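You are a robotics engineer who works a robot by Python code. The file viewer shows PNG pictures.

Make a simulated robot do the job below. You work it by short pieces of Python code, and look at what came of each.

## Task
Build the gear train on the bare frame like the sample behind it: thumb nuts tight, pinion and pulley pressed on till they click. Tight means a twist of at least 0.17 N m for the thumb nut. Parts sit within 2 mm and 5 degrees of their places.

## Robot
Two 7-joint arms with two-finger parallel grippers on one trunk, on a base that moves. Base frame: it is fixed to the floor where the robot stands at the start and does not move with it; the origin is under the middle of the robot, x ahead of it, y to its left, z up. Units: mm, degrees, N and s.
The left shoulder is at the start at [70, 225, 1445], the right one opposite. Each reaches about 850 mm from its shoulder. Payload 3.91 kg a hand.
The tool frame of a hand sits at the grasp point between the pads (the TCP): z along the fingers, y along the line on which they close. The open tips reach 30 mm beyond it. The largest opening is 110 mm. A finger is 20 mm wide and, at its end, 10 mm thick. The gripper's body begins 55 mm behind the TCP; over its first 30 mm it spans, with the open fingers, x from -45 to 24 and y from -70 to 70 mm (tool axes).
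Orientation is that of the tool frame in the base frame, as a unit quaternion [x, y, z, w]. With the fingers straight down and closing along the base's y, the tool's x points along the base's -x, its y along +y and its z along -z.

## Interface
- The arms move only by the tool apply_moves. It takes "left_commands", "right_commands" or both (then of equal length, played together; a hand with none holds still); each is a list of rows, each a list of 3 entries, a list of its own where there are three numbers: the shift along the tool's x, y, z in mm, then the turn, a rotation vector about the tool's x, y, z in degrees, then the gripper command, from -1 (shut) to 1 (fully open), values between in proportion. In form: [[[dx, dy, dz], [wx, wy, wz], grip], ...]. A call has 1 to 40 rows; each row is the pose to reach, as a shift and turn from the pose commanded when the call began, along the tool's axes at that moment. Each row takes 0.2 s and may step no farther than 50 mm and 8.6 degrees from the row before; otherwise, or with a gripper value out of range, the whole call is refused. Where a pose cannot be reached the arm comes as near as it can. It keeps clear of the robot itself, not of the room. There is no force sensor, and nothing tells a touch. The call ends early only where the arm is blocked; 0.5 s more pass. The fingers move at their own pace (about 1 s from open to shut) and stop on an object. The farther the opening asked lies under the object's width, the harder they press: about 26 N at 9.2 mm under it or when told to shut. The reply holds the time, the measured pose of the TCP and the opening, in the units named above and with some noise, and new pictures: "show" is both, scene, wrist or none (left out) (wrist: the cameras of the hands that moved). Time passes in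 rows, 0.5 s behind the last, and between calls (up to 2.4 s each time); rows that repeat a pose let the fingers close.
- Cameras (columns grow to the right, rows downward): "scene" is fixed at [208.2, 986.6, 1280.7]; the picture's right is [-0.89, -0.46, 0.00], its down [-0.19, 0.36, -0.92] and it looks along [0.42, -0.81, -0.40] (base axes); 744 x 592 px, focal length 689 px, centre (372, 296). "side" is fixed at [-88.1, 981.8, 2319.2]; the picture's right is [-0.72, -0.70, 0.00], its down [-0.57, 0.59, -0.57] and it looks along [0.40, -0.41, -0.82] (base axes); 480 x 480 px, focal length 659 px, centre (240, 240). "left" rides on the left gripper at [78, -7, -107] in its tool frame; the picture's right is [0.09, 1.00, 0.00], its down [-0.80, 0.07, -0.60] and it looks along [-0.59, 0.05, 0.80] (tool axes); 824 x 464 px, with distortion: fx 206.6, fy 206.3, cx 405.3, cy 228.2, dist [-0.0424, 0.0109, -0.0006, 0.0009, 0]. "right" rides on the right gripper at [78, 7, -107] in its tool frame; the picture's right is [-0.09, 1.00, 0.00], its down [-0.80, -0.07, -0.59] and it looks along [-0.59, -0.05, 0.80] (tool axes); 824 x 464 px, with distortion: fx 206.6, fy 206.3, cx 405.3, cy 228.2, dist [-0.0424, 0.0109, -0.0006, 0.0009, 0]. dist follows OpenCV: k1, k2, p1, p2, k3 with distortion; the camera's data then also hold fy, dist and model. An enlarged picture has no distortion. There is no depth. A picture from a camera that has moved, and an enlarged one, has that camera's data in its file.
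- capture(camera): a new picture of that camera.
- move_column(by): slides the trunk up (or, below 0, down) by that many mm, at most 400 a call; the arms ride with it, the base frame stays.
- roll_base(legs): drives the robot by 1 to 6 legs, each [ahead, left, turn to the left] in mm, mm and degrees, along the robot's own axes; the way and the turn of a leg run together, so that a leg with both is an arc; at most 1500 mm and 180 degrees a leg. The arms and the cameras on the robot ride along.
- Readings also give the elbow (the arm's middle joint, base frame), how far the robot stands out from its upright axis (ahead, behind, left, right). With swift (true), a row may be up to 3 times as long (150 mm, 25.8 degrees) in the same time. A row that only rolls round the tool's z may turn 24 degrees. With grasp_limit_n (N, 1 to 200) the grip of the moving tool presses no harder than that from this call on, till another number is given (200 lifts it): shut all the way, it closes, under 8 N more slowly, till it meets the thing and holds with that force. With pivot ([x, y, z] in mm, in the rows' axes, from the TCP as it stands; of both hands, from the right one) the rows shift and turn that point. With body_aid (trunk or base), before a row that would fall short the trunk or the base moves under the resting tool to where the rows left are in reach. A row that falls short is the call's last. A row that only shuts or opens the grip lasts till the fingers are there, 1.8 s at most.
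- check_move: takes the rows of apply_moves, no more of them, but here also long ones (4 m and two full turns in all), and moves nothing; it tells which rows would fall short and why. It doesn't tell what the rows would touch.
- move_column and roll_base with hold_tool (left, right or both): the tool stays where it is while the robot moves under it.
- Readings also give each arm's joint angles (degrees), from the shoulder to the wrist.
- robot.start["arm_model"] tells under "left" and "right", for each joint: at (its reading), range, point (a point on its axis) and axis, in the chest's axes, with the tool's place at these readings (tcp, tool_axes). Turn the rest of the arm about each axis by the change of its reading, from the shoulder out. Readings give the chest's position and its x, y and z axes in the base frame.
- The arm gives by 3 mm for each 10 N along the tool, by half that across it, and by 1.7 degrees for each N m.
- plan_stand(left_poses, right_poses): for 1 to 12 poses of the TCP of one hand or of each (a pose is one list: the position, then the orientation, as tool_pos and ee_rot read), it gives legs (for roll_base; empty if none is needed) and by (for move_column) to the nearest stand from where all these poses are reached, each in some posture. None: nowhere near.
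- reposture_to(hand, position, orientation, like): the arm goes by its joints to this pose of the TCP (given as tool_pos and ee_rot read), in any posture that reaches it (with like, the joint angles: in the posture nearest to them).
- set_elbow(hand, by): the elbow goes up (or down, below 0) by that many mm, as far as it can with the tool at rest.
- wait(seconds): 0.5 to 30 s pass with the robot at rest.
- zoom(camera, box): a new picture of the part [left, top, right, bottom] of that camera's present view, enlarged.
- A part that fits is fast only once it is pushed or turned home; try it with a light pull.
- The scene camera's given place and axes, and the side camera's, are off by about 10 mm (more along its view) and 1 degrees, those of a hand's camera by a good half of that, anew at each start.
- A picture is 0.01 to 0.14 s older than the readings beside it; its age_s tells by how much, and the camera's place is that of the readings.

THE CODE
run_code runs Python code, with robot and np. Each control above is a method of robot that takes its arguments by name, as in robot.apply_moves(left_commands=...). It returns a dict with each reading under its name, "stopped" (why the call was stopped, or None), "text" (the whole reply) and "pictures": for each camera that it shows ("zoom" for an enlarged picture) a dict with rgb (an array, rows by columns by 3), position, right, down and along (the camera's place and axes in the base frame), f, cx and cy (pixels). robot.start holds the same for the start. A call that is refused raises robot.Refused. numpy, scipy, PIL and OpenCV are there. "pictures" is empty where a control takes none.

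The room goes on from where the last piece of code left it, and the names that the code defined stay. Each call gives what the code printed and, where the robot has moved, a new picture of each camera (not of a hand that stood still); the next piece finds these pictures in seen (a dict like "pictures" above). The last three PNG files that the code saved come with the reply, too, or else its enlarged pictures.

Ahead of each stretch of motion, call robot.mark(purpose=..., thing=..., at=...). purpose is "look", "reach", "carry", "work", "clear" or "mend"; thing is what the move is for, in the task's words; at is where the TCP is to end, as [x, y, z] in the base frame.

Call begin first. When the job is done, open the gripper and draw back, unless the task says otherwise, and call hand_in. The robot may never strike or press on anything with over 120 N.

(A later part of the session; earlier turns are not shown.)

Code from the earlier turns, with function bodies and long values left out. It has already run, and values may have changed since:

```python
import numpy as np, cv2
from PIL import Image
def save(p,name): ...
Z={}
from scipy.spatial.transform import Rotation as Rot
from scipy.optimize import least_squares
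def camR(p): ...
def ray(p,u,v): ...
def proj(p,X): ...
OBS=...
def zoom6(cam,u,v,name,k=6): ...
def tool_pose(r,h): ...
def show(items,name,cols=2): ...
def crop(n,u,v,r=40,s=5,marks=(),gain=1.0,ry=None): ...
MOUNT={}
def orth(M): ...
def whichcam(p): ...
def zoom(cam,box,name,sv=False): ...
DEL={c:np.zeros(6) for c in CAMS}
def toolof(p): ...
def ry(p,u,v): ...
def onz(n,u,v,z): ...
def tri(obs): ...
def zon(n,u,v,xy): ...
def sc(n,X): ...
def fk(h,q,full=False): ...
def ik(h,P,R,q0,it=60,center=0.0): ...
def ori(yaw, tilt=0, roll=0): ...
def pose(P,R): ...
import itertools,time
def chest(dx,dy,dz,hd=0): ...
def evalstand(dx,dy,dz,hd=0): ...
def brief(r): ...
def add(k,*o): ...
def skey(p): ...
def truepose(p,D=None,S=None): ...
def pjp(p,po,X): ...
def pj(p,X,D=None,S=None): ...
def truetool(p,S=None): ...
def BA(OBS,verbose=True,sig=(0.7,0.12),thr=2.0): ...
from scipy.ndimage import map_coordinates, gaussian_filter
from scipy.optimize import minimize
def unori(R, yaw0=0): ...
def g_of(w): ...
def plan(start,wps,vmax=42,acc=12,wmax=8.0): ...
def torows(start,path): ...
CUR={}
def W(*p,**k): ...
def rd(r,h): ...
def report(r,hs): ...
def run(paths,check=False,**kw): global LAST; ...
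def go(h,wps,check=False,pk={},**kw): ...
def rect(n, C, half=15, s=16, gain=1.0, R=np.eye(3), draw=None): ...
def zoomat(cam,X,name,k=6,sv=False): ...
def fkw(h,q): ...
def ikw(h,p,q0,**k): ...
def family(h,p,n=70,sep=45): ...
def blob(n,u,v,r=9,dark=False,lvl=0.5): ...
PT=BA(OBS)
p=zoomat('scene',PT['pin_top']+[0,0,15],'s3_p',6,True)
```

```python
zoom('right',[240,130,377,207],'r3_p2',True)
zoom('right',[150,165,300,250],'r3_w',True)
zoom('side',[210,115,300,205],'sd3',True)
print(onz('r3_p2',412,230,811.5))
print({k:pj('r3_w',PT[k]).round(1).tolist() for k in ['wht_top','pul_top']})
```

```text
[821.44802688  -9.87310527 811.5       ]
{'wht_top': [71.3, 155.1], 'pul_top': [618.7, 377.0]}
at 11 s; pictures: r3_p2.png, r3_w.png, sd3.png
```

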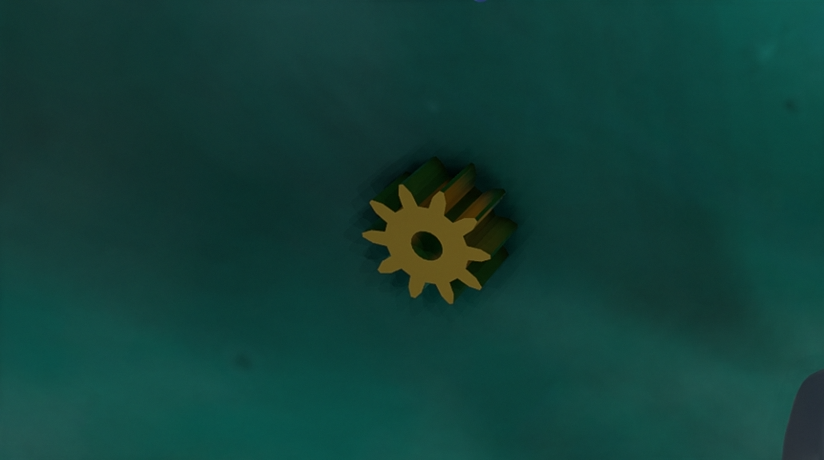

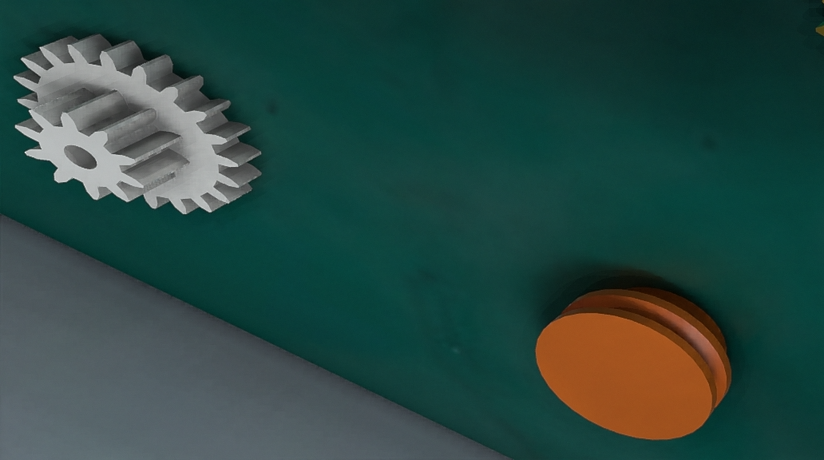

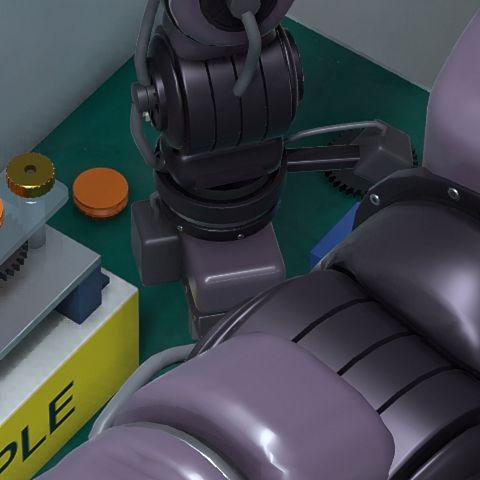

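```python
def outline(N,ra,rf,hole=None,hw=(1.15,0.95,0.25)):
    prof=[(np.sqrt(rf**2-hw[0]**2),hw[0]),(rf+0.45*(ra-rf),hw[1]),(ra,hw[2])]
    P=[];Nn=[]
    for k in range(N):
        a=2*np.pi*k/N;Rm=np.array([[np.cos(a),-np.sin(a)],[np.sin(a),np.cos(a)]])
        for s in (1,-1):
            for (x0,y0),(x1,y1) in zip(prof[:-1],prof[1:]):
                nn=np.array([y0-y1,s*(x1-x0)]);nn/=np.linalg.norm(nn)
                for t in (0.17,0.5,0.83): P.append(Rm@[x0+(x1-x0)*t,s*(y0+(y1-y0)*t)]);Nn.append(Rm@nn)
        P.append(Rm@[ra,0]);Nn.append(Rm@[1,0])
        for f in (0.44,0.56):
            b=a+2*np.pi/N*f;P.append(rf*np.array([np.cos(b),np.sin(b)]));Nn.append([np.cos(b),np.sin(b)])
    if hole:
        for b in np.linspace(0,2*np.pi,40,endpoint=False): P.append(hole*np.array([np.cos(b),np.sin(b)]));Nn.append([-np.cos(b),-np.sin(b)])
    return np.array(P),np.array(Nn)
def circ(r,n=72,inner=False,a0=0,a1=360):
    b=np.radians(np.linspace(a0,a1,n,endpoint=False));u=np.c_[np.cos(b),np.sin(b)];return r*u,(-u if inner else u)
def img(n,sg):
    k='_g%g'%sg
    if k not in Z[n]: Z[n][k]=gaussian_filter(np.sqrt(np.asarray(Z[n]['rgb']).astype(float)/255.),(sg,sg,0))
    return Z[n][k]
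def samp(im,uv): return np.stack([map_coordinates(im[...,c],[uv[:,1]-.5,uv[:,0]-.5],order=1,mode='nearest') for c in range(3)],1)
def m3(mod,C,ph,R=np.eye(3),off=0.):
    P,Nn=mod;a=np.radians(ph);Rm=np.array([[np.cos(a),-np.sin(a)],[np.sin(a),np.cos(a)]]);Q=(P+off*Nn)@Rm.T
    return np.array(C)+Q[:,:1]*R[:,0]+Q[:,1:]*R[:,1]
def escore(n,po,mod,C,ph,d,sg,R=np.eye(3),sat=0.12):
    im=img(n,sg);a=samp(im,pjp(Z[n],po,m3(mod,C,ph,R,-d)));b=samp(im,pjp(Z[n],po,m3(mod,C,ph,R,d)))
    e=np.linalg.norm(a-b,axis=1);return np.mean(e/(e+sat))
def gfit(ns,mod,C,N=None,ph=None,rng=2.0,freez=False,R=np.eye(3),d=0.22):
    if isinstance(ns,str): ns=[ns]
    pos={n:truepose(Z[n]) for n in ns};C=np.array(C,float)
    def f(x,d,sg): return -sum(escore(n,pos[n],mod,C+[x[0],x[1],x[3] if freez else 0],x[2],d,sg,R) for n in ns)
    phs=[ph or 0.] if (N is None or ph is not None) else np.arange(0,360/N,360/N/7)
    g=np.arange(-rng,rng+.01,0.5)
    best=sorted([(f([a,b,p_,0],0.5,1.5),a,b,p_) for a in g for b in g for p_ in phs])[:3];out=[]
    for b in best:
        x=np.array(b[1:]+(0,))
        for dd,sg in ((0.4,1.2),(d,0.7)):
            s=minimize(f,x,args=(dd,sg),method='Nelder-Mead',options=dict(initial_simplex=x+np.vstack([np.zeros(4),np.diag([.2,.2,1.5,.2])]),xatol=0.005,fatol=1e-5,maxfev=500));x=s.x
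        out.append((s.fun,x))
    fv,x=min(out,key=lambda a:a[0])
    return C+[x[0],x[1],x[3] if freez else 0],(x[2]%(360/N) if N else 0),round(-fv/len(ns),3)
def over(n,pts,c=None,r=90,s=3,gain=1.4,ry=None):
    uv=pj(n,np.vstack(pts));c=uv.mean(0) if c is None else c;ry=ry or r
    o=crop(n,c[0],c[1],r,s,(),gain,ry);u0=int(round(c[0]))-r;v0=int(round(c[1]))-ry
    for u,v in uv: cv2.circle(o,(int((u-u0)*s*16-8),int((v-v0)*s*16-8)),14,(255,0,255),-1,cv2.LINE_AA,4)
    return o
G10=outline(10,9.0,5.95,2.05)
C,ph,s=gfit('r3_p2',G10,onz('r3_p2',427,245.5,811.4),10,rng=1);print(C,ph,s)
C2,ph2,s=gfit('r3_w',G10,onz('r3_w',80,157,813.3),10,rng=1);print(C2,ph2,s)
C3,ph3,s=gfit('r2_w',G10,onz('r2_w',222.5,175,813.3),10,rng=1);print(C3,ph3,s)
show([over('r3_p2',[m3(G10,C,ph)]),over('r3_w',[m3(G10,C2,ph2)])],'o.png')
```

```text
[821.8668592   -7.14704247 811.4       ] 22.502212250312525 0.764
[942.2573546  -78.61695233 813.3       ] 28.812685672012122 0.698
[943.57732356 -79.90162562 813.3       ] 28.704235690437386 0.657
at 11 s; pictures: o.png
```

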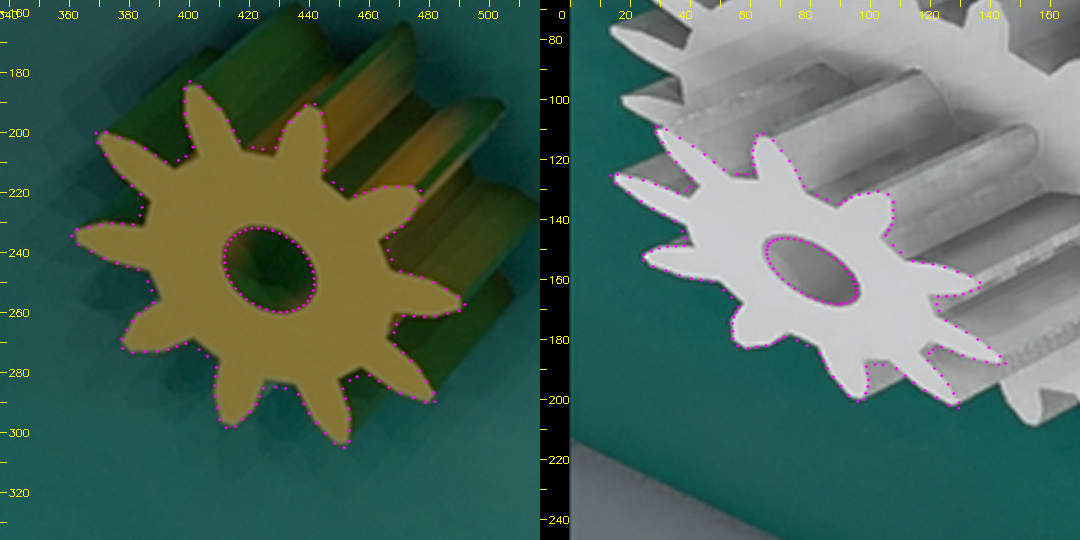

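```python
robot.mark(purpose='reach',thing='pinion',at=[821.4,-8,831.8])
r=go('right',[W(821.4,-8,858,58.5,0,0,36,r=12),W(821.4,-8,832,58.5,0,0,36,v=12)])
p=zoomat('right',[821.4,-8,808],'r4_p',6,True)
def intool(n,X):
    P,R=truetool(n);return R.T@(np.array(X)-P)
C,ph,s=gfit('r4_p',G10,[821.4,-8,811.4],10,rng=2.5,freez=True);print(C,ph,s,intool('r4_p',C),toolof(p)[0])
p=zoomat('scene',[821.4,-8,820],'s4_p',6,True)
```

```text
right t 12.3 cmd [821.4  -8.  832.   58.5   0.    0.   36. ] read-cmd [-0.7  0.7  0.1 -0.1  0.1 -0.1] w 35.8 q [72.9, 25.7, -117.6, 71.0, -51.9, -4.1, 79.8] elb [662.1, -178.3, 1272.6] chest z 1363.3
[822.56190019  -7.02444408 809.28065644] 22.510922335761002 0.741 [-0.75424565 -1.06379726 22.63593275] [821.25311899  -7.18175078 831.91576963]
at 12 s; pictures: scene, right, side, r4_p.png, s4_p.png
```

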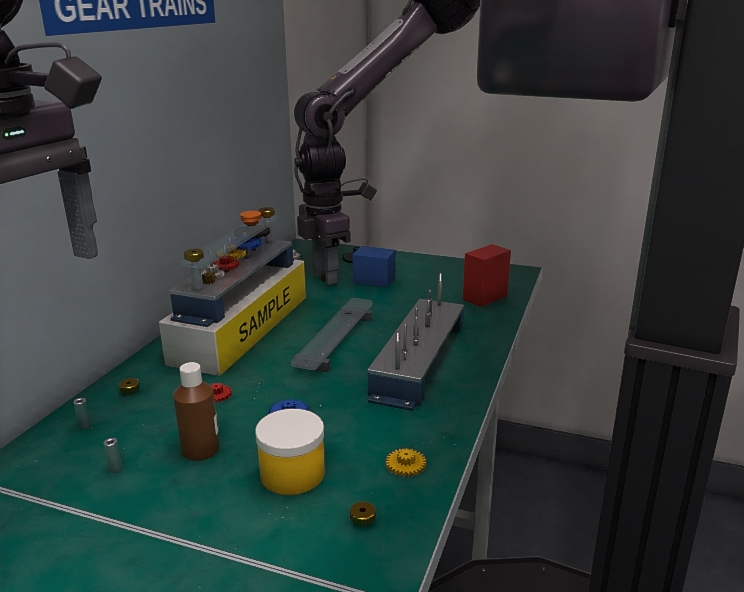

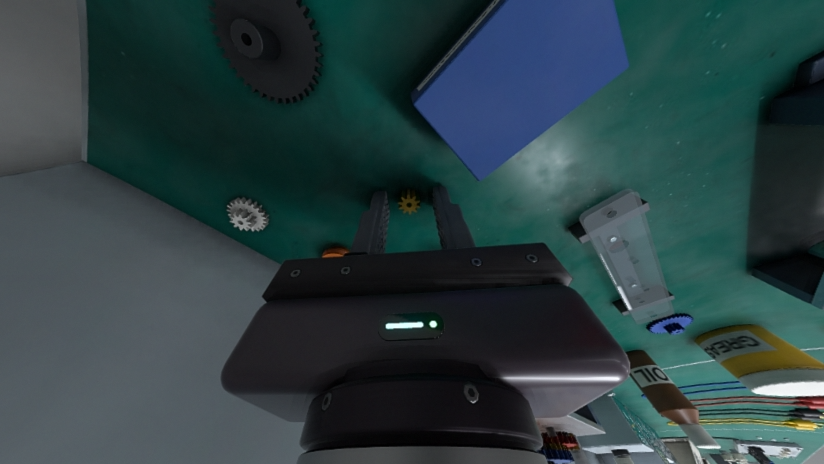

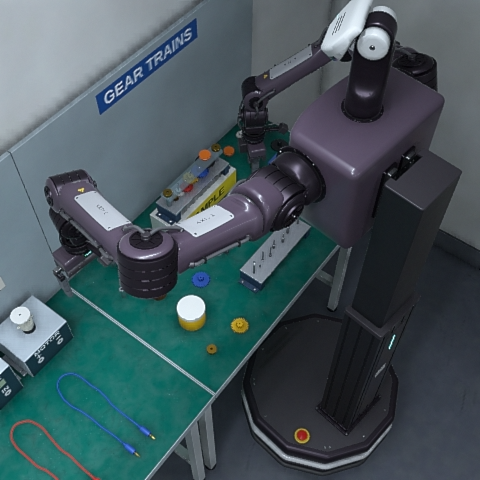

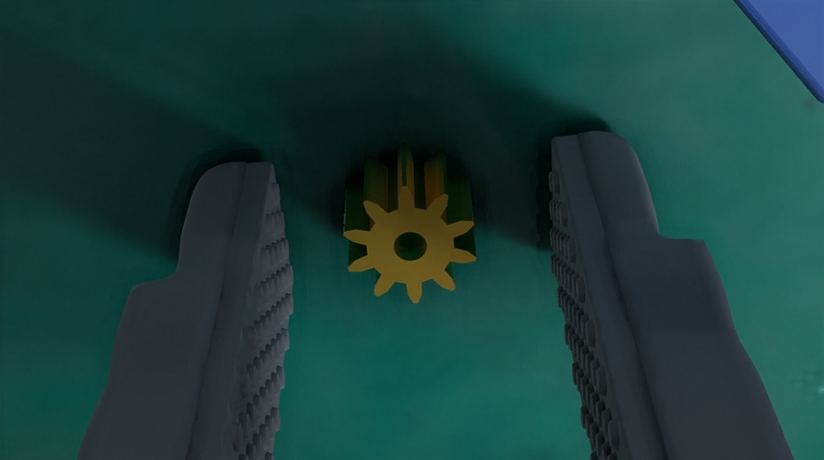

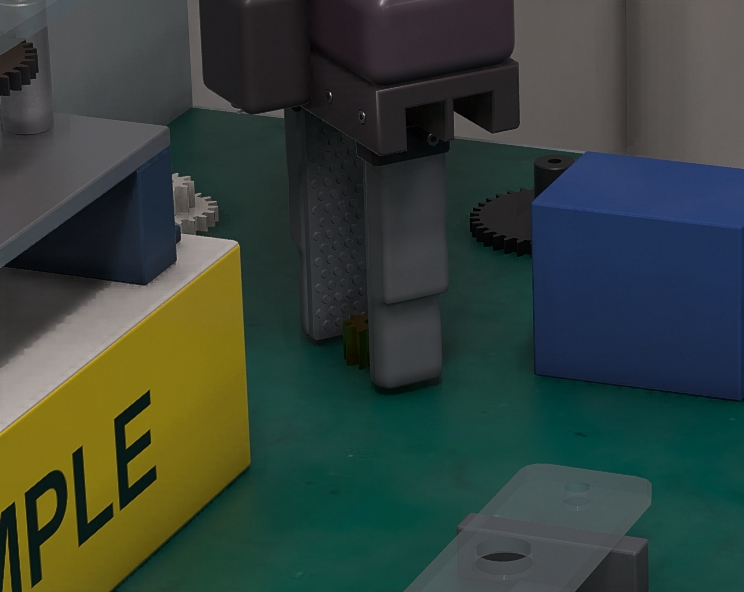

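```python
def sh(h,dx=0,dy=0,dz=0,dyaw=0,w=None,tool=False):
    p=CUR[h].copy();d=np.array([dx,dy,dz],float)
    if tool: d=ori(*p[3:6])@d
    p[:3]+=d;p[3]+=dyaw
    if w is not None:p[6]=w
    return p
def grip(h,w,p=None,n=1,**kw):
    p=CUR[h].copy() if p is None else p.copy();p[6]=w
    return run({h:np.array([p]*n)},**kw)
r=grip('right',0,sh('right',0.3,-1,0,tool=True),n=4)
p=zoomat('right',CUR['right'][:3]-[0,0,22],'r5_p',6,True)
C,ph,s=gfit('r5_p',G10,CUR['right'][:3]-[0,0,21],10,rng=2,freez=True);print(C,ph,s,intool('r5_p',C))
m=PT['m_top']
wps=[W(sh('right',dz=100),r=45),W(m[0],m[1],945,97.4,0,0,0,r=18),W(m[0],m[1],901,97.4,0,0,0,v=15)]
go('right',wps,check=True)
```

```text
right t 13.2 cmd [822.1  -8.8 832.   58.5   0.    0.    0. ] read-cmd [-0.4 -0.5  0.5 -0.2 -0.1 -0.1] w 16.0 q [73.0, 25.5, -117.5, 70.6, -52.0, -3.8, 79.7] elb [663.9, -177.2, 1272.9] chest z 1363.3
[824.95235448  -7.16338672 809.51389846] 22.50111673025605 0.679 [-0.93955105 -0.11612306 23.69614744]
17 rows; every row is in reach
at 13 s; pictures: scene, right, side, r5_p.png
```

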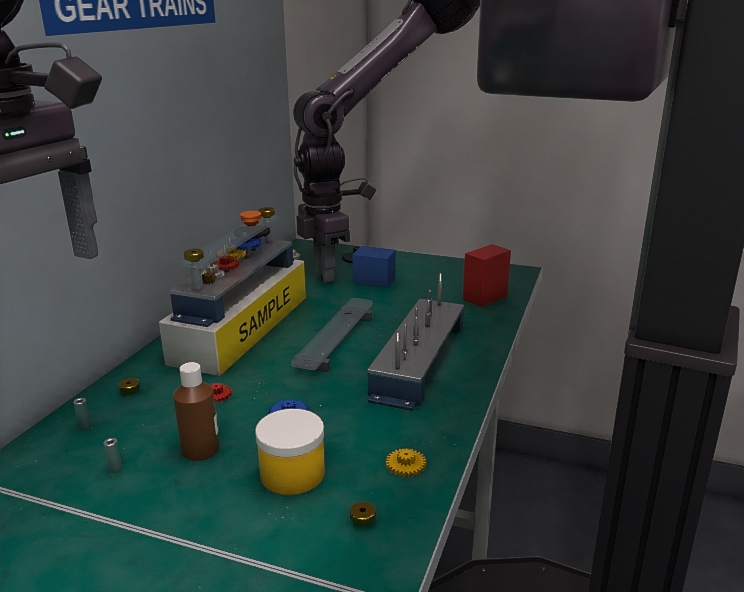

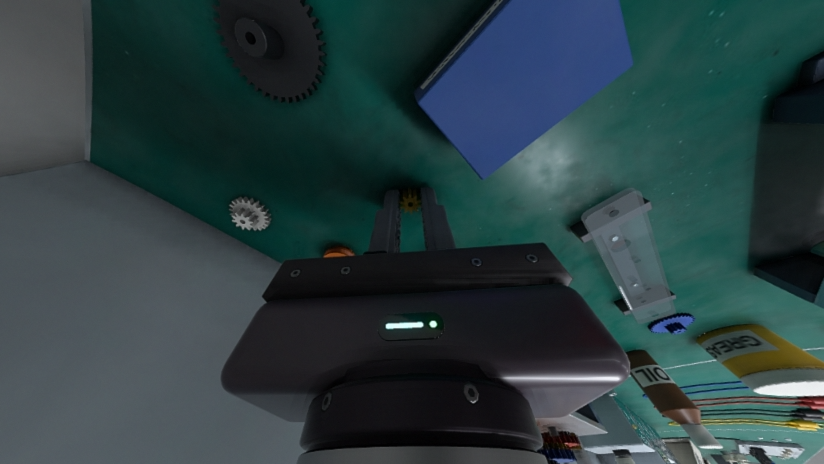

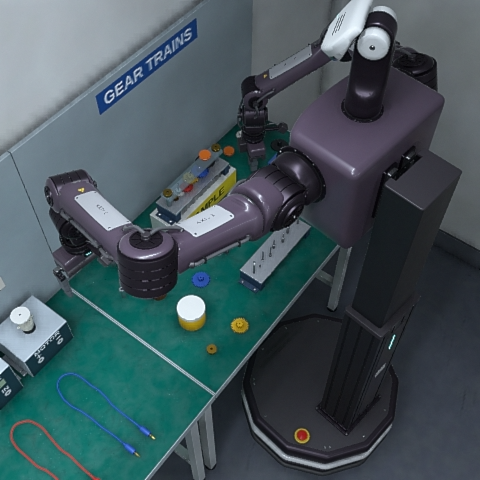

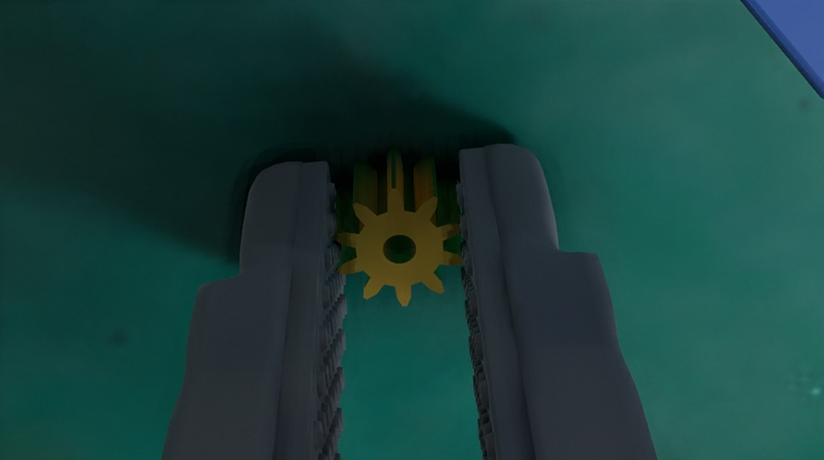

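```python
zoom('right',[195,0,345,110],'r5_k');zoom('right',[190,175,327,252],'r5_w')
robot.mark(purpose='carry',thing='pinion',at=[m[0],m[1],872])
r=go('right',wps)
zoomat('right',CUR['right'][:3]-[0,0,35],'r6_p',6,True)
zoomat('right',[552,190,865],'r6_f',2.6,True)
zoomat('scene',[m[0],m[1],866],'s6',6,True)
```

```text
right t 17.0 cmd [539.5 259.6 901.   97.4   0.    0.    0. ] read-cmd [-1.3  0.6 -1.9 -0.2  0.1  0.1] w 16.0 q [73.4, -14.0, -119.1, 97.2, -66.9, -19.2, 104.6] elb [671.4, 27.8, 1274.0] chest z 1363.6
at 17 s; pictures: scene, right, side, r6_p.png, r6_f.png, s6.png
```

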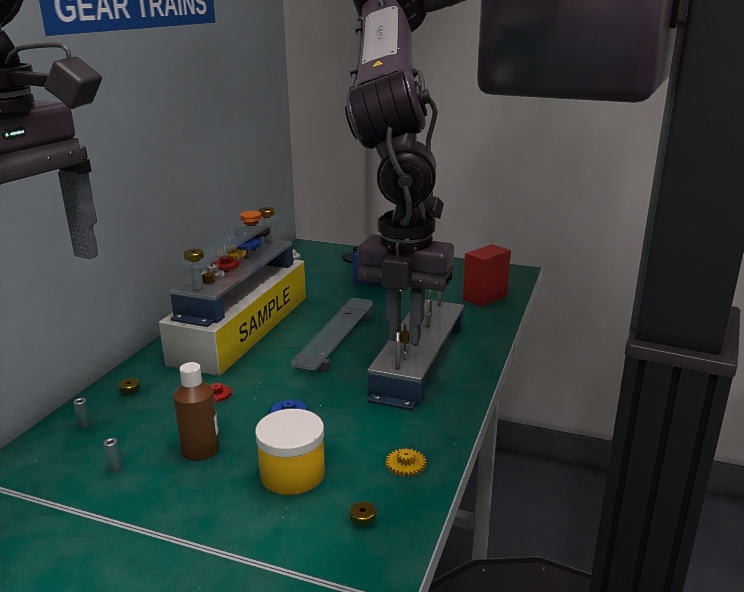

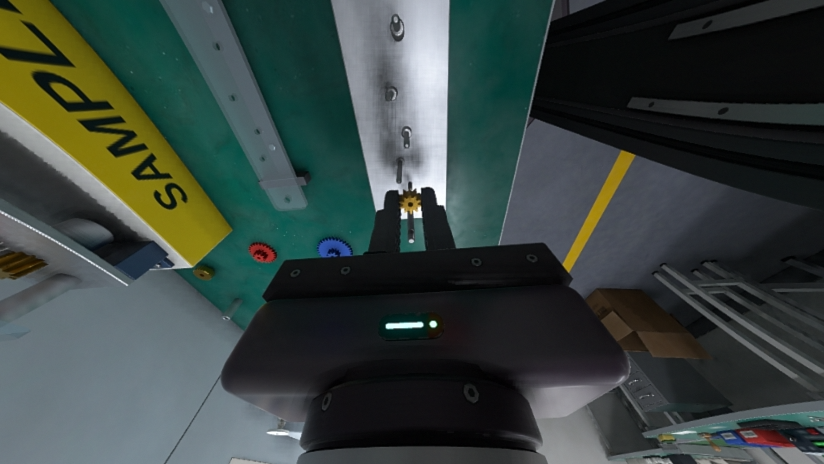

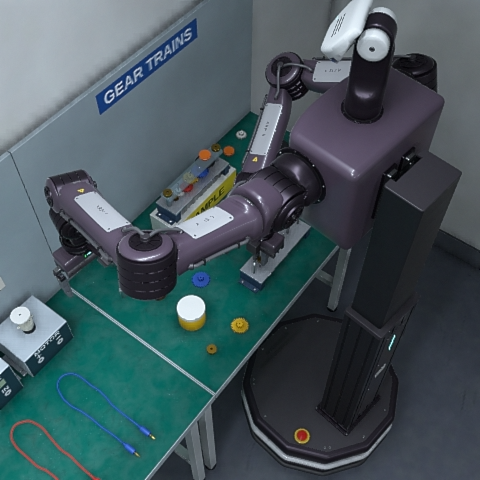

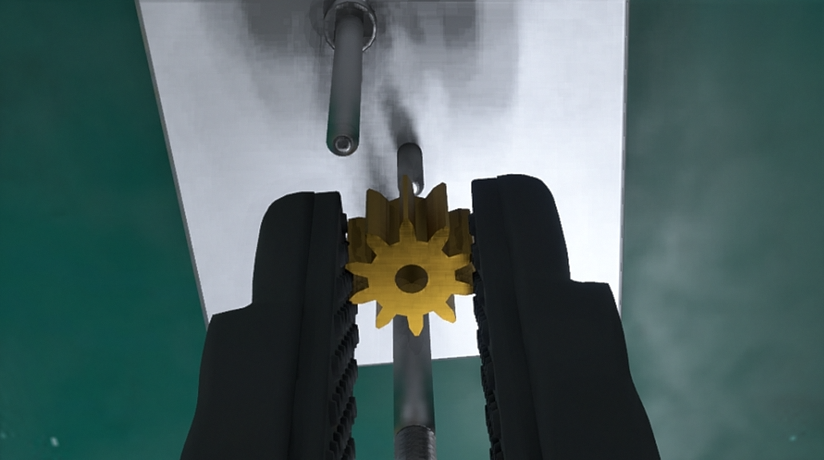

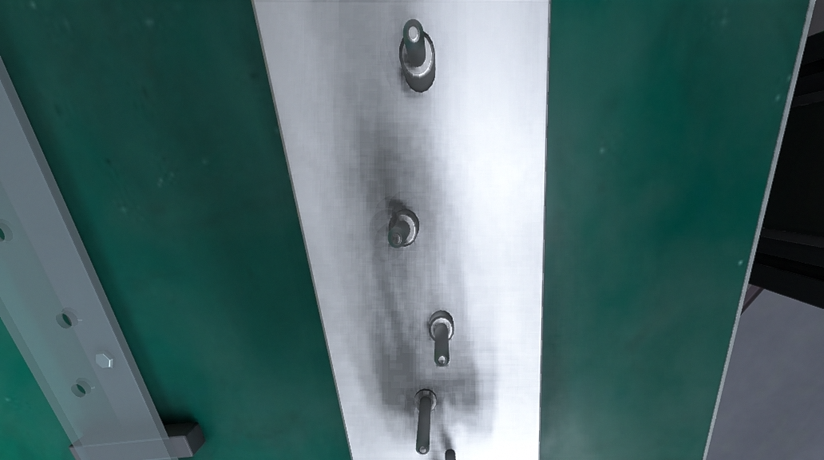

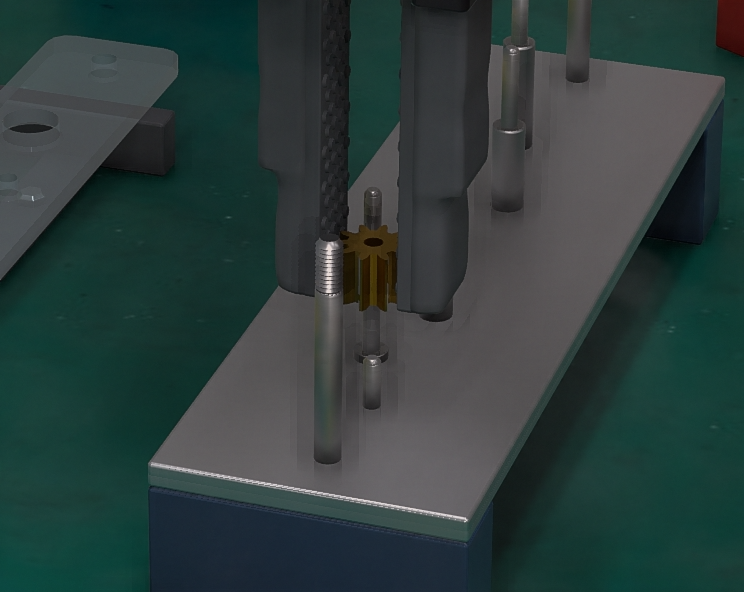

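```python
ims=[crop('r6_p',343,140,30,6,[pj('r6_p',PT['w_top'])],1.3),crop('r6_p',410,175,30,6,[pj('r6_p',PT['m_top'])],1.3),crop('r2_f1',305,338,30,6,[pj('r2_f1',PT['k_top'])],1.6),
crop('f1',313,90,30,6,[pj('f1',PT['w_top'])],1.3),crop('f1',311,255,30,6,[pj('f1',PT['m_top'])],1.3),crop('f1',269,145,30,6,[pj('f1',PT['postL_top'])],1.3),
crop('f2',395,262,30,6,[pj('f2',PT['b_top'])],1.3),crop('r2_f1',255,114,30,6,[pj('r2_f1',PT['postR_top'])],1.6),crop('s6',373,250,30,6,[],1.6)]
show(ims,'o.png',3)
```

```text
at 17 s; pictures: o.png
```

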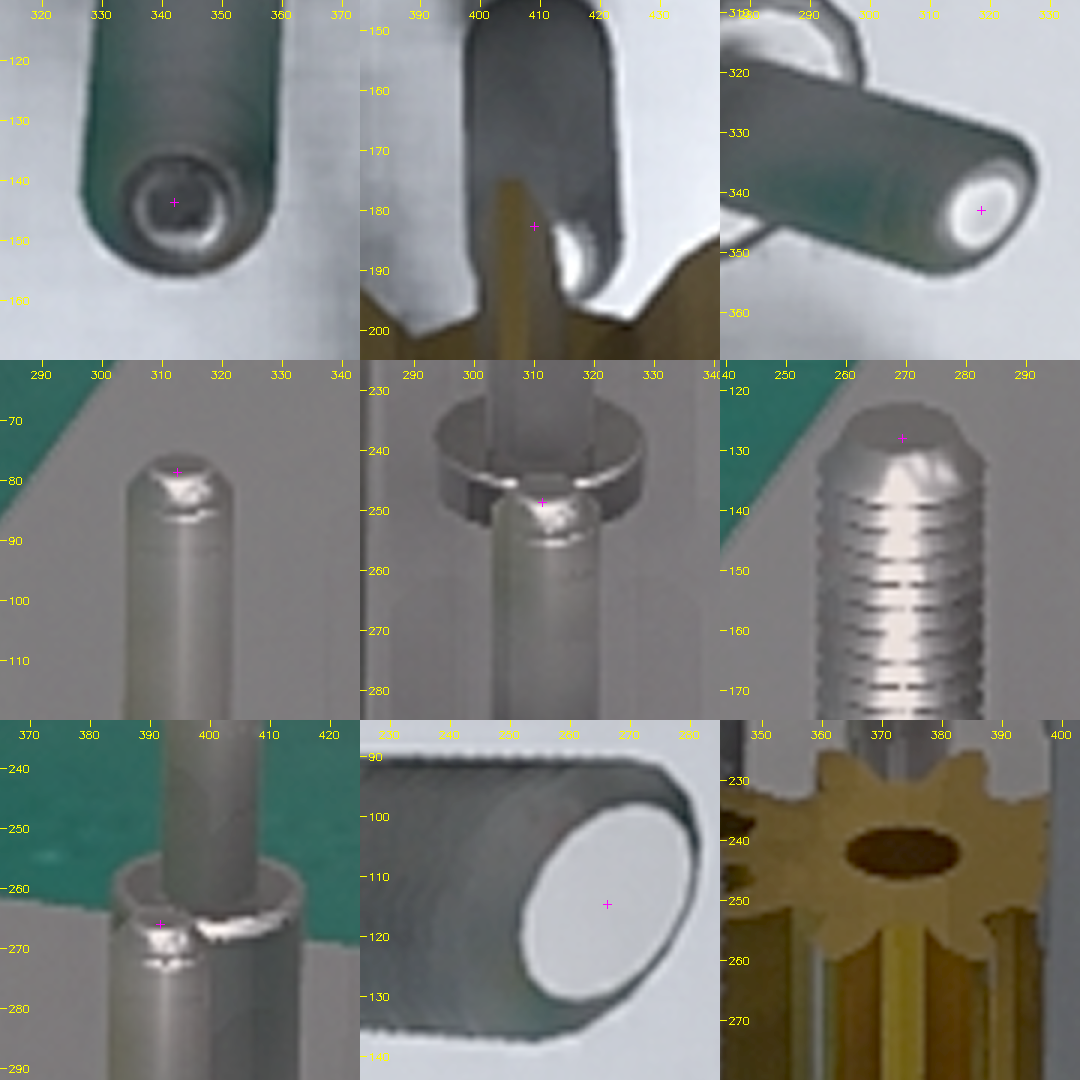

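```python
PINS=['postL','m','w','r','y','b','k','postR']
# frame model vector
FM=dict(xy=np.array([PT[k+'_top'][:2] for k in PINS]),cor=np.array([PT[k][:2] for k in ['c_nearL','c_nearR','c_farR','c_farL']]),
        s=np.array([839.0,881.0,850.3,892.0,1.9,3.0,3.85,841.2,847.6,854.0,860.4,866.8]))
def fpack(M): return np.r_[M['xy'].ravel(),M['cor'].ravel(),M['s']]
def funpack(x): return dict(xy=x[:16].reshape(8,2),cor=x[16:24].reshape(4,2),s=x[24:36])
def profiles(M):
    zp,zt,zm,zo,rp,ro,rc=M['s'][:7];zc=M['s'][7:];out=[]
    for j,k in enumerate(PINS):
        if k.startswith('post'): out.append((j,[(ro,zp),(ro,zo-1.5),(ro-1.0,zo)]))
        elif k=='m': out.append((j,[(rp,zp),(rp,zm-1.0),(rp-0.8,zm)]))
        else:
            out.append((j,[(rp,zc[j-2]),(rp,zt-1.0),(rp-0.8,zt)]));out.append((j,[(rc,zp),(rc,zc[j-2]-0.3),(rc-0.3,zc[j-2])]))
    return out
def fpoints(M,S):
    # S rows: solid, t, angle ; solid<0: plate edge -1-solid, t along, angle=depth below top
    pr=profiles(M);A=np.array([p[1] for p in pr]);J=np.array([p[0] for p in pr]);X=np.zeros((len(S),3))
    k=S[:,0]>=0;si=S[k,0].astype(int);t=S[k,1];i=np.minimum(t.astype(int),1);f=(t-i)[:,None];rz=A[si,i]*(1-f)+A[si,i+1]*f
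    X[k,:2]=M['xy'][J[si]]+rz[:,:1]*np.c_[np.cos(S[k,2]),np.sin(S[k,2])];X[k,2]=rz[:,1]
    e=(-1-S[~k,0]).astype(int);t=S[~k,1:2];X[~k,:2]=M['cor'][e]*(1-t)+M['cor'][(e+1)%4]*t;X[~k,2]=M['s'][0]-S[~k,2]
    return X
def cyl(xy,prof,n=32):
    a=np.linspace(0,2*np.pi,n,endpoint=False);return np.vstack([np.c_[xy[0]+r*np.cos(a),xy[1]+r*np.sin(a),np.full(n,z)] for r,z in prof])
def box(P,R,x,y,z): return np.array([P+R@[a,b,c] for a in x for b in y for c in z])
def hand_occ(P,R,w):
    o=[box(P,R,(-46,25),(-72,72),(-55,-90))]
    for s in (1,-1): o+=[box(P,R,(-11,11),(s*(w/2-1.5),s*(w/2+11)),(31,-55)),box(P,R,(-11,11),(s*(w/2-1.5),s*(w/2+16)),(10,-55))]
    return o
from scipy.spatial import ConvexHull
def hidden(o,X,solid,margin=0.0):
    eq=ConvexHull(solid).equations;a=eq[:,:3]@o+eq[:,3]-margin;b=X@eq[:,:3].T+eq[:,3]-margin;d=b-a
    with np.errstate(divide='ignore',invalid='ignore'): t=-a/d
    t0=np.where(d<0,t,-np.inf).max(1);t1=np.where(d>0,t,np.inf).min(1)
    return np.maximum(t0,0)<np.minimum(t1,1.0)
def fsamples(n,po,M,occ=(),edges=True):
    p=Z[n];o=po[0];S=[];S2=[];pr=profiles(M)
    for si,(j,prof) in enumerate(pr):
        xy=M['xy'][j];d=o[:2]-xy;D=np.linalg.norm(d);a0=np.arctan2(d[1],d[0]);r0=prof[0][0];L=prof[1][1]-prof[0][1]
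        if D>r0*2:
            da=np.arccos(r0/D);k=max(2,int(L*D/np.hypot(D,o[2]-prof[0][1])/0.8))
            for s in (1,-1):
                for t in (np.arange(k)+.5)/k*0.98: S.append((si,t,a0+s*da));S2.append((si,t+0.01,a0+s*da))
        el=np.arctan2(o[2]-prof[2][1],D);slope=np.arctan2(prof[2][1]-prof[1][1],prof[1][0]-prof[2][0])
        for b in np.linspace(-np.pi/2,np.pi/2,25)[1:-1]:
            vis=np.cos(slope)*np.sin(el)-np.sin(slope)*np.cos(el)*np.cos(b)   # chamfer faces the camera?
            if abs(vis)<0.08: continue
            t=1.0 if vis>0 else 2.0
            S.append((si,t,a0+np.pi+b));S2.append((si,t,a0+np.pi+b+0.01))
    if edges:
        cen=M['cor'].mean(0)
        for e in range(4):
            a,b=M['cor'][e],M['cor'][(e+1)%4];k=int(np.linalg.norm(a-b)/3);mid=(a+b)/2;nn=(mid-cen)/np.linalg.norm(mid-cen)
            if (o[:2]-mid)@nn<0:
                for t in (np.arange(k)+.5)/k: S.append((-1-e,t,0.3));S2.append((-1-e,t+.001,0.3))
    S=np.array(S);X=fpoints(M,S);ok=((X-o)@po[1])[:,2]>20
    uv=pjp(p,po,X);T=pjp(p,po,fpoints(M,np.array(S2)))-uv;T/=np.linalg.norm(T,axis=1,keepdims=True)+1e-12;Nn=np.c_[T[:,1],-T[:,0]]
    H,Wd=p['rgb'].shape[:2];ok&=(uv[:,0]>6)&(uv[:,0]<Wd-6)&(uv[:,1]>6)&(uv[:,1]<H-6)
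    for si,(j,prof) in enumerate(pr):
        own=S[:,0]==si;same=np.array([s>=0 and pr[int(s)][0]==j for s in S[:,0]])
        ok&=~(hidden(o,X,cyl(M['xy'][j],prof,12),0.4)&~same);ok&=~(hidden(o,X,cyl(M['xy'][j],prof,16),-0.05)&same&~own)
    for s in occ: ok&=~hidden(o,X,s,0.5)
    return S[ok],uv[ok],Nn[ok]
def findedge(n,uv,Nn,w,minc=0.02):
    im=img(n,0.6);t=np.arange(-w-1,w+1.01,0.25);pts=(uv[:,None]+t[None,:,None]*Nn[:,None]).reshape(-1,2)
    pr=samp(im,pts).reshape(len(uv),len(t),3);g=np.linalg.norm(pr[:,4:]-pr[:,:-4],axis=2);tt=t[2:-2]
    gw=g*np.exp(-0.5*(tt/(w*0.9))**2);i=gw.argmax(1);ok=(i>1)&(i<len(tt)-2);i=np.clip(i,2,len(tt)-3);ar=np.arange(len(uv))
    a,b,c=g[ar,i-2],g[ar,i],g[ar,i+2];off=tt[i]+0.5*np.clip(0.5*(a-c)/np.minimum(a-2*b+c,-1e-6),-1,1)
    return uv+off[:,None]*Nn,ok&(b>minc),np.minimum(b/0.06,1)
def pert(po,x,c):
    Rs=Rot.from_rotvec(np.radians(x[3:])).as_matrix();return c+x[:3]+Rs@(po[0]-c),Rs@po[1]
FC=np.array([548.,215,865]);FP={}   # refined poses against the frame, by station
def stkey(n): return skey(Z[n]) or Z[n]['cam']
def fpose(n): return FP.get(stkey(n)) or truepose(Z[n])
OCC={}
def fitframe(ns,model=False,ws=(4,2.5,2),sig=(1.0,0.15),verbose=True):
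    global FM
    keys=sorted({stkey(n) for n in ns},key=str);base={stkey(n):truepose(Z[n]) for n in ns};cur={stkey(n):fpose(n) for n in ns}
    def un(k):
        Rs=cur[k][1]@base[k][1].T;return np.r_[cur[k][0]-FC-Rs@(base[k][0]-FC),np.degrees(Rot.from_matrix(Rs).as_rotvec())]
    x=np.concatenate([un(k) for k in keys]+([fpack(FM)] if model else []));m0=fpack(FM);nk=6*len(keys)
    for w in ws:
        M=funpack(x[nk:]) if model else FM;E={}
        for n in ns:
            k=keys.index(stkey(n));po=pert(base[keys[k]],x[6*k:6*k+6],FC);S,uv,Nn=fsamples(n,po,M,OCC.get(n,()))
            if len(S)==0: continue
            e,ok,wt=findedge(n,uv,Nn,w);E[n]=(k,S[ok],e[ok],Nn[ok],wt[ok])
        def res(x,det=False):
            M=funpack(x[nk:]) if model else FM;r={}
            for n,(k,S,e,Nn,wt) in E.items():
                r[n]=((pjp(Z[n],pert(base[keys[k]],x[6*k:6*k+6],FC),fpoints(M,S))-e)*Nn).sum(1)*(1 if det else wt)
            if det: return r
            r=np.concatenate(list(r.values()));r=np.sign(r)*np.sqrt(np.log1p((r/0.5)**2))*0.5
            pr=[x[6*k:6*k+6]/np.repeat((0.3,0.05) if key in('scene','side') else sig,3) for k,key in enumerate(keys)]
            if model: pr.append((x[nk:]-m0)/0.5)
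            return np.concatenate([r]+pr)
        x=least_squares(res,x,x_scale='jac',max_nfev=15,diff_step=None).x
    if model: FM=funpack(x[nk:].copy())
    for k,key in enumerate(keys):
        FP[key]=pert(base[key],x[6*k:6*k+6],FC)
        if verbose: print(key if isinstance(key,str) else key[:4],x[6*k:6*k+6].round(2))
    if verbose: print({n:(len(r),round(float(np.median(np.abs(r))),2)) for n,r in res(x,True).items()})
def fover(n,name=None,c=None,r=None,s=2,gain=1.2,ry=None,extra=None):
    S,uv,Nn=fsamples(n,fpose(n),FM,OCC.get(n,()))
    if extra is not None: uv=np.vstack([uv,pjp(Z[n],fpose(n),extra)])
    H,Wd=Z[n]['rgb'].shape[:2];c=c or (Wd//2,H//2);rx=r or Wd//2;ry=ry or r or H//2
    o=crop(n,c[0],c[1],rx,s,(),gain,ry);u0=int(round(c[0]))-rx;v0=int(round(c[1]))-ry
    for u,v in uv: cv2.circle(o,(int((u-u0)*s*16-8),int((v-v0)*s*16-8)),10,(255,0,255),-1,cv2.LINE_AA,4)
    if name: Image.fromarray(o).save(name)
    return o
zoomat('right',[548,222,868],'r6_g',5);zoomat('right',[554,170,868],'r6_h',4);zoomat('right',PT['postL_top'],'r6_i',6)
P,R=toolof(Z['r6_p'])
for n in ['r6_p','r6_g','r6_h','r6_i','r6_f','s6']: OCC[n]=hand_occ(P,R,17)+[cyl(P[:2],[(9.5,P[2]-20),(9.5,P[2]-34)])]
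for n in ['l_f']: OCC[n]=hand_occ(*toolof(Z[n]),110)
FIMS=['f1','f2','sd_f','l_f','r1_f','r1_f2','r2_f1','r2_f2','r6_p','r6_g','r6_h','r6_i']
t0=time.time();fitframe(['r6_p','r6_g','r6_h','r6_i'],ws=(7,4,3));fitframe(FIMS,True);print(time.time()-t0)
print(FM['xy'].round(2),FM['s'].round(2))
fover('r6_g','o1.png',(412,230),230,2);fover('f2','o2.png',(350,330),260,2)
```

```text
('right', 542.4, 181.8, 1006.1) [-0. -0. -0.  0.  0.  0.]
{'r6_p': (140, 1.18), 'r6_g': (179, 1.2), 'r6_h': (113, 1.71), 'r6_i': (58, 1.54)}
('left', 285.7, 489.6, 1293.2) [-0.23  0.21 -0.66 -0.09 -0.12  0.09]
('right', 542.4, 181.8, 1006.1) [-0.14 -0.62  0.79  0.19  0.05 -0.01]
('right', 625.7, 223.9, 1198.6) [-0.27  0.03 -0.61  0.01 -0.09  0.05]
('right', 652.0, 8.7, 1097.0) [-0.15  0.25 -0.64  0.02 -0.13 -0.02]
scene [-0.04  0.03 -0.02 -0.   -0.02 -0.01]
side [-0.15  0.19 -0.13  0.01 -0.05 -0.01]
{'f1': (578, 0.18), 'f2': (836, 0.2), 'sd_f': (740, 0.2), 'l_f': (566, 0.16), 'r1_f': (354, 0.18), 'r1_f2': (146, 0.15), 'r2_f1': (269, 0.15), 'r2_f2': (476, 0.14), 'r6_p': (140, 0.22), 'r6_g': (183, 0.17), 'r6_h': (133, 0.17), 'r6_i': (60, 0.23)}
91.79751491546631
[[537.84 285.1 ]
 [539.07 260.09]
 [548.66 239.94]
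 [543.97 214.91]
 [555.28 188.77]
 [551.5  156.  ]
 [562.97 123.5 ]
 [564.48  80.18]] [839.23 880.45 850.12 892.08   1.97   2.96   3.93 841.33 847.68 854.18
 860.69 867.23]
at 17 s; pictures: o1.png, o2.png
```

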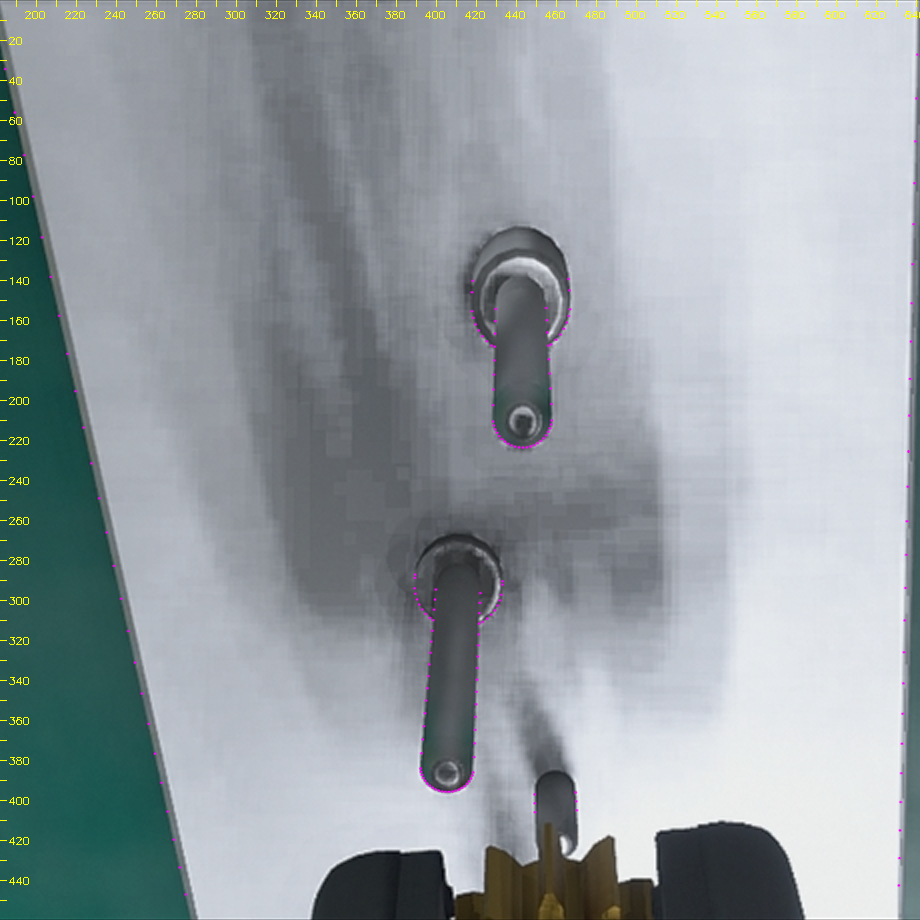

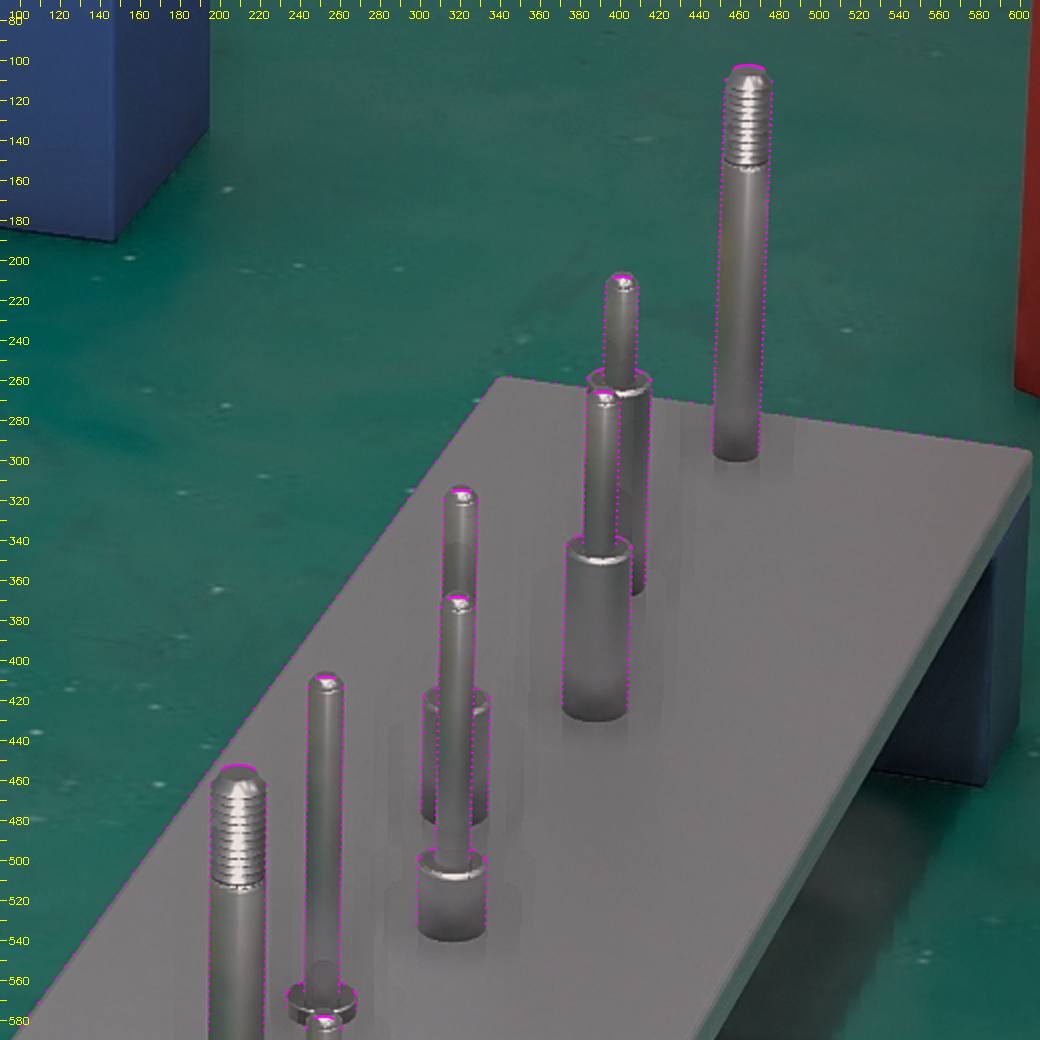

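```python
def fitframe(ns,model=False,ws=(7,4,2.5,2),sig=(1.0,0.15),verbose=True,msig=None,scsig=(0.3,0.05)):
    global FM
    keys=sorted({stkey(n) for n in ns},key=str);base={stkey(n):truepose(Z[n]) for n in ns};cur={stkey(n):fpose(n) for n in ns}
    def un(k):
        Rs=cur[k][1]@base[k][1].T;return np.r_[cur[k][0]-FC-Rs@(base[k][0]-FC),np.degrees(Rot.from_matrix(Rs).as_rotvec())]
    x=np.concatenate([un(k) for k in keys]+([fpack(FM)] if model else []));nk=6*len(keys)
    ps=np.concatenate([np.repeat(scsig if key in('scene','side') else sig,3) for key in keys]+([msig] if model else []));x0=np.r_[np.zeros(nk),x[nk:]]
    for w in ws:
        M=funpack(x[nk:]) if model else FM;E={}
        for n in ns:
            k=keys.index(stkey(n));po=pert(base[keys[k]],x[6*k:6*k+6],FC);S,uv,Nn=fsamples(n,po,M,OCC.get(n,()))
            if len(S)==0: continue
            ww=np.full(len(S),w)
            e,ok,wt=findedge(n,uv,Nn,w)
            if Z[n]['cam'] in('scene','side'):
                cap=(S[:,0]>=0)&(S[:,1]>=1);e2,ok2,wt2=findedge(n,uv,Nn,1.25);e[cap]=e2[cap];ok[cap]=ok2[cap];wt[cap]=wt2[cap]
            wt=wt*np.where(S[:,0]<0,0.5,np.where(S[:,1]>=1,1,0.7))
            E[n]=(k,S[ok],e[ok],Nn[ok],wt[ok])
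        for it in range(4):
            H=np.diag(1/ps**2);g=(x-x0)/ps**2;st={}
            for n,(k,S,e,Nn,wt) in E.items():
                def f(x): return ((pjp(Z[n],pert(base[keys[k]],x[6*k:6*k+6],FC),fpoints(funpack(x[nk:]) if model else FM,S))-e)*Nn).sum(1)
                r=f(x);idx=list(range(6*k,6*k+6))+list(range(nk,len(x)));J=np.zeros((len(r),len(idx)))
                for c,i in enumerate(idx):
                    xx=x.copy();xx[i]+=1e-3;J[:,c]=(f(xx)-r)/1e-3
                c=max(0.5,w/4 if it<2 else 0.5);Wt=wt**2/(1+(r/c)**2)/0.8**2
                H[np.ix_(idx,idx)]+=J.T@(J*Wt[:,None]);g[idx]+=J.T@(Wt*r);st[n]=(len(r),round(float(np.median(np.abs(r))),2))
            x=x-np.linalg.solve(H,g)
    if model: FM=funpack(x[nk:].copy())
    for k,key in enumerate(keys):
        FP[key]=pert(base[key],x[6*k:6*k+6],FC)
        if verbose: print(key if isinstance(key,str) else key[:4],x[6*k:6*k+6].round(2))
    if verbose: print(st)
FM['s']=np.array([839.2,881.1,850.2,892.15,1.98,2.98,3.95,841.2,847.7,854.2,860.7,867.2])
msig=np.r_[np.full(24,0.5),0.05,0.05,0.1,0.05,0.1,0.1,0.1,np.full(5,0.05)]
t0=time.time();fitframe(FIMS,True,ws=(2.5,2,2),msig=msig);print(time.time()-t0)
print(FM['xy'].round(2),FM['s'].round(2));print(np.linalg.norm(np.diff(FM['xy'],axis=0),axis=1).round(2))
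show([fover('r6_g',None,(425,300),130,2),fover('r6_h',None,(412,230),130,2,ry=230)[:920],fover('f1',None,(310,180),130,2),fover('r6_i',None,(412,200),130,2)],'o.png',4)
```

```text
('left', 285.7, 489.6, 1293.2) [-0.35  0.34 -0.06  0.07 -0.01  0.11]
('right', 542.4, 181.8, 1006.1) [-0.09 -0.68  1.11  0.09  0.08  0.01]
('right', 625.7, 223.9, 1198.6) [-0.26 -0.06 -0.5   0.06 -0.15  0.04]
('right', 652.0, 8.7, 1097.0) [-0.03  0.07 -0.36 -0.04 -0.18  0.  ]
scene [-0.    0.01 -0.09  0.01 -0.04 -0.01]
side [-0.1   0.14 -0.07  0.02 -0.02 -0.01]
{'f1': (580, 0.18), 'f2': (834, 0.2), 'sd_f': (743, 0.17), 'l_f': (559, 0.14), 'r1_f': (358, 0.16), 'r1_f2': (146, 0.16), 'r2_f1': (271, 0.13), 'r2_f2': (477, 0.12), 'r6_p': (141, 0.15), 'r6_g': (185, 0.16), 'r6_h': (133, 0.16), 'r6_i': (58, 0.18)}
16.05320119857788
[[537.85 285.15]
 [539.11 260.07]
 [548.74 239.82]
 [544.04 214.83]
 [555.34 188.72]
 [551.56 155.97]
 [563.   123.49]
 [564.49  80.16]] [839.18 881.06 850.15 892.12   1.96   2.96   3.94 841.21 847.72 854.22
 860.73 867.23]
[25.12 22.41 25.44 28.45 32.97 34.44 43.35]
at 17 s; pictures: none, as the robot has not moved
```

```python
def gfit(ns,mod,C,N=None,ph=None,rng=2.0,freez=False,R=np.eye(3),d=0.22,posef=None,zs=(0,)):
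    if isinstance(ns,str): ns=[ns]
    pos={n:(posef or truepose)(n if posef else Z[n]) for n in ns};C=np.array(C,float)
    def f(x,d,sg): return -sum(escore(n,pos[n],mod,C+[x[0],x[1],x[3] if freez else 0],x[2],d*(1.6 if Z[n]['cam']=='scene' else 1),sg,R) for n in ns)
    phs=[ph or 0.] if (N is None or ph is not None) else np.arange(0,360/N,360/N/6)
    g=np.arange(-rng,rng+.01,0.5)
    best=sorted([(f([a,b,p_,z],0.5,1.5),a,b,p_,z) for a in g for b in g for p_ in phs for z in zs])[:2];out=[]
    for b in best:
        x=np.array(b[1:])
        for dd,sg in ((0.4,1.2),(d,0.7)):
            s=minimize(f,x,args=(dd,sg),method='Nelder-Mead',options=dict(initial_simplex=x+np.vstack([np.zeros(4),np.diag([.2,.2,1.0,.2])]),xatol=0.005,fatol=1e-5,maxfev=400));x=s.x
        out.append((s.fun,x))
    fv,x=min(out,key=lambda a:a[0])
    return C+[x[0],x[1],x[3] if freez else 0],(x[2]%(360/N) if N else 0),round(-fv/len(ns),3)
def over(n,pts,c=None,r=90,s=3,gain=1.4,ry=None):
    uv=pjp(Z[n],fpose(n),np.vstack(pts));c=uv.mean(0) if c is None else c;ry=ry or r
    o=crop(n,c[0],c[1],r,s,(),gain,ry);u0=int(round(c[0]))-r;v0=int(round(c[1]))-ry
    for u,v in uv: cv2.circle(o,(int((u-u0)*s*16-8),int((v-v0)*s*16-8)),14,(255,0,255),-1,cv2.LINE_AA,4)
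    return o
def ftri(obs):
    A=np.zeros((3,3));b=np.zeros(3);rs=[]
    for n,u,v in obs:
        o,Rc=fpose(n);p=Z[n];d=Rc@np.array([(u-p['cx'])/p['f'],(v-p['cy'])/p['f'],1.]);d/=np.linalg.norm(d);M=np.eye(3)-np.outer(d,d);A+=M;b+=M@o;rs.append((o,M))
    X=np.linalg.solve(A,b);return X,[float(round(np.linalg.norm(M@(X-o)),2)) for o,M in rs]
def ftool(n):
    o,Rc=fpose(n);c=Z[n]['cam'];t,Rm=MOUNT[c];D=DEL[c]
    Rrep=Rc@Rot.from_rotvec(np.radians(D[3:])).as_matrix().T;orep=o-Rrep@D[:3];R=Rrep@Rm.T
    return orep-R@t,R
PIN=dict(zip(PINS,FM['xy']))
X,e=ftri([('r6_p',411.5,279),('s6',373.5,242)]);print(X,e)
G10=outline(10,8.95,5.9,2.03)
C,ph,s=gfit(['r6_p','s6'],G10,X,10,rng=0.5,freez=True,posef=fpose);print(C,ph,s,'err',C[:2]-PIN['m'])
P,R=ftool('r6_p');print('tool',P.round(2),unori(R).round(2),'in tool',R.T@(C-P))
show([over('r6_p',[m3(G10,C,ph),m3(G10,C-[0,0,12],ph)],r=110,s=3),over('s6',[m3(G10,C,ph),m3(G10,C-[0,0,12],ph)],r=55,s=6,gain=1.8)],'o.png')
```

```text
[539.55076441 259.28260266 878.92627788] [0.02, 0.02]
[539.56120894 259.33814325 878.8814739 ] 25.13886155378805 0.591 err [ 0.44802852 -0.73022453]
tool [539.48 259.55 900.45] [97.2   0.22 -0.09] in tool [ 0.30837102 -0.08593573 21.57234647]
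at 17 s; pictures: o.png
```

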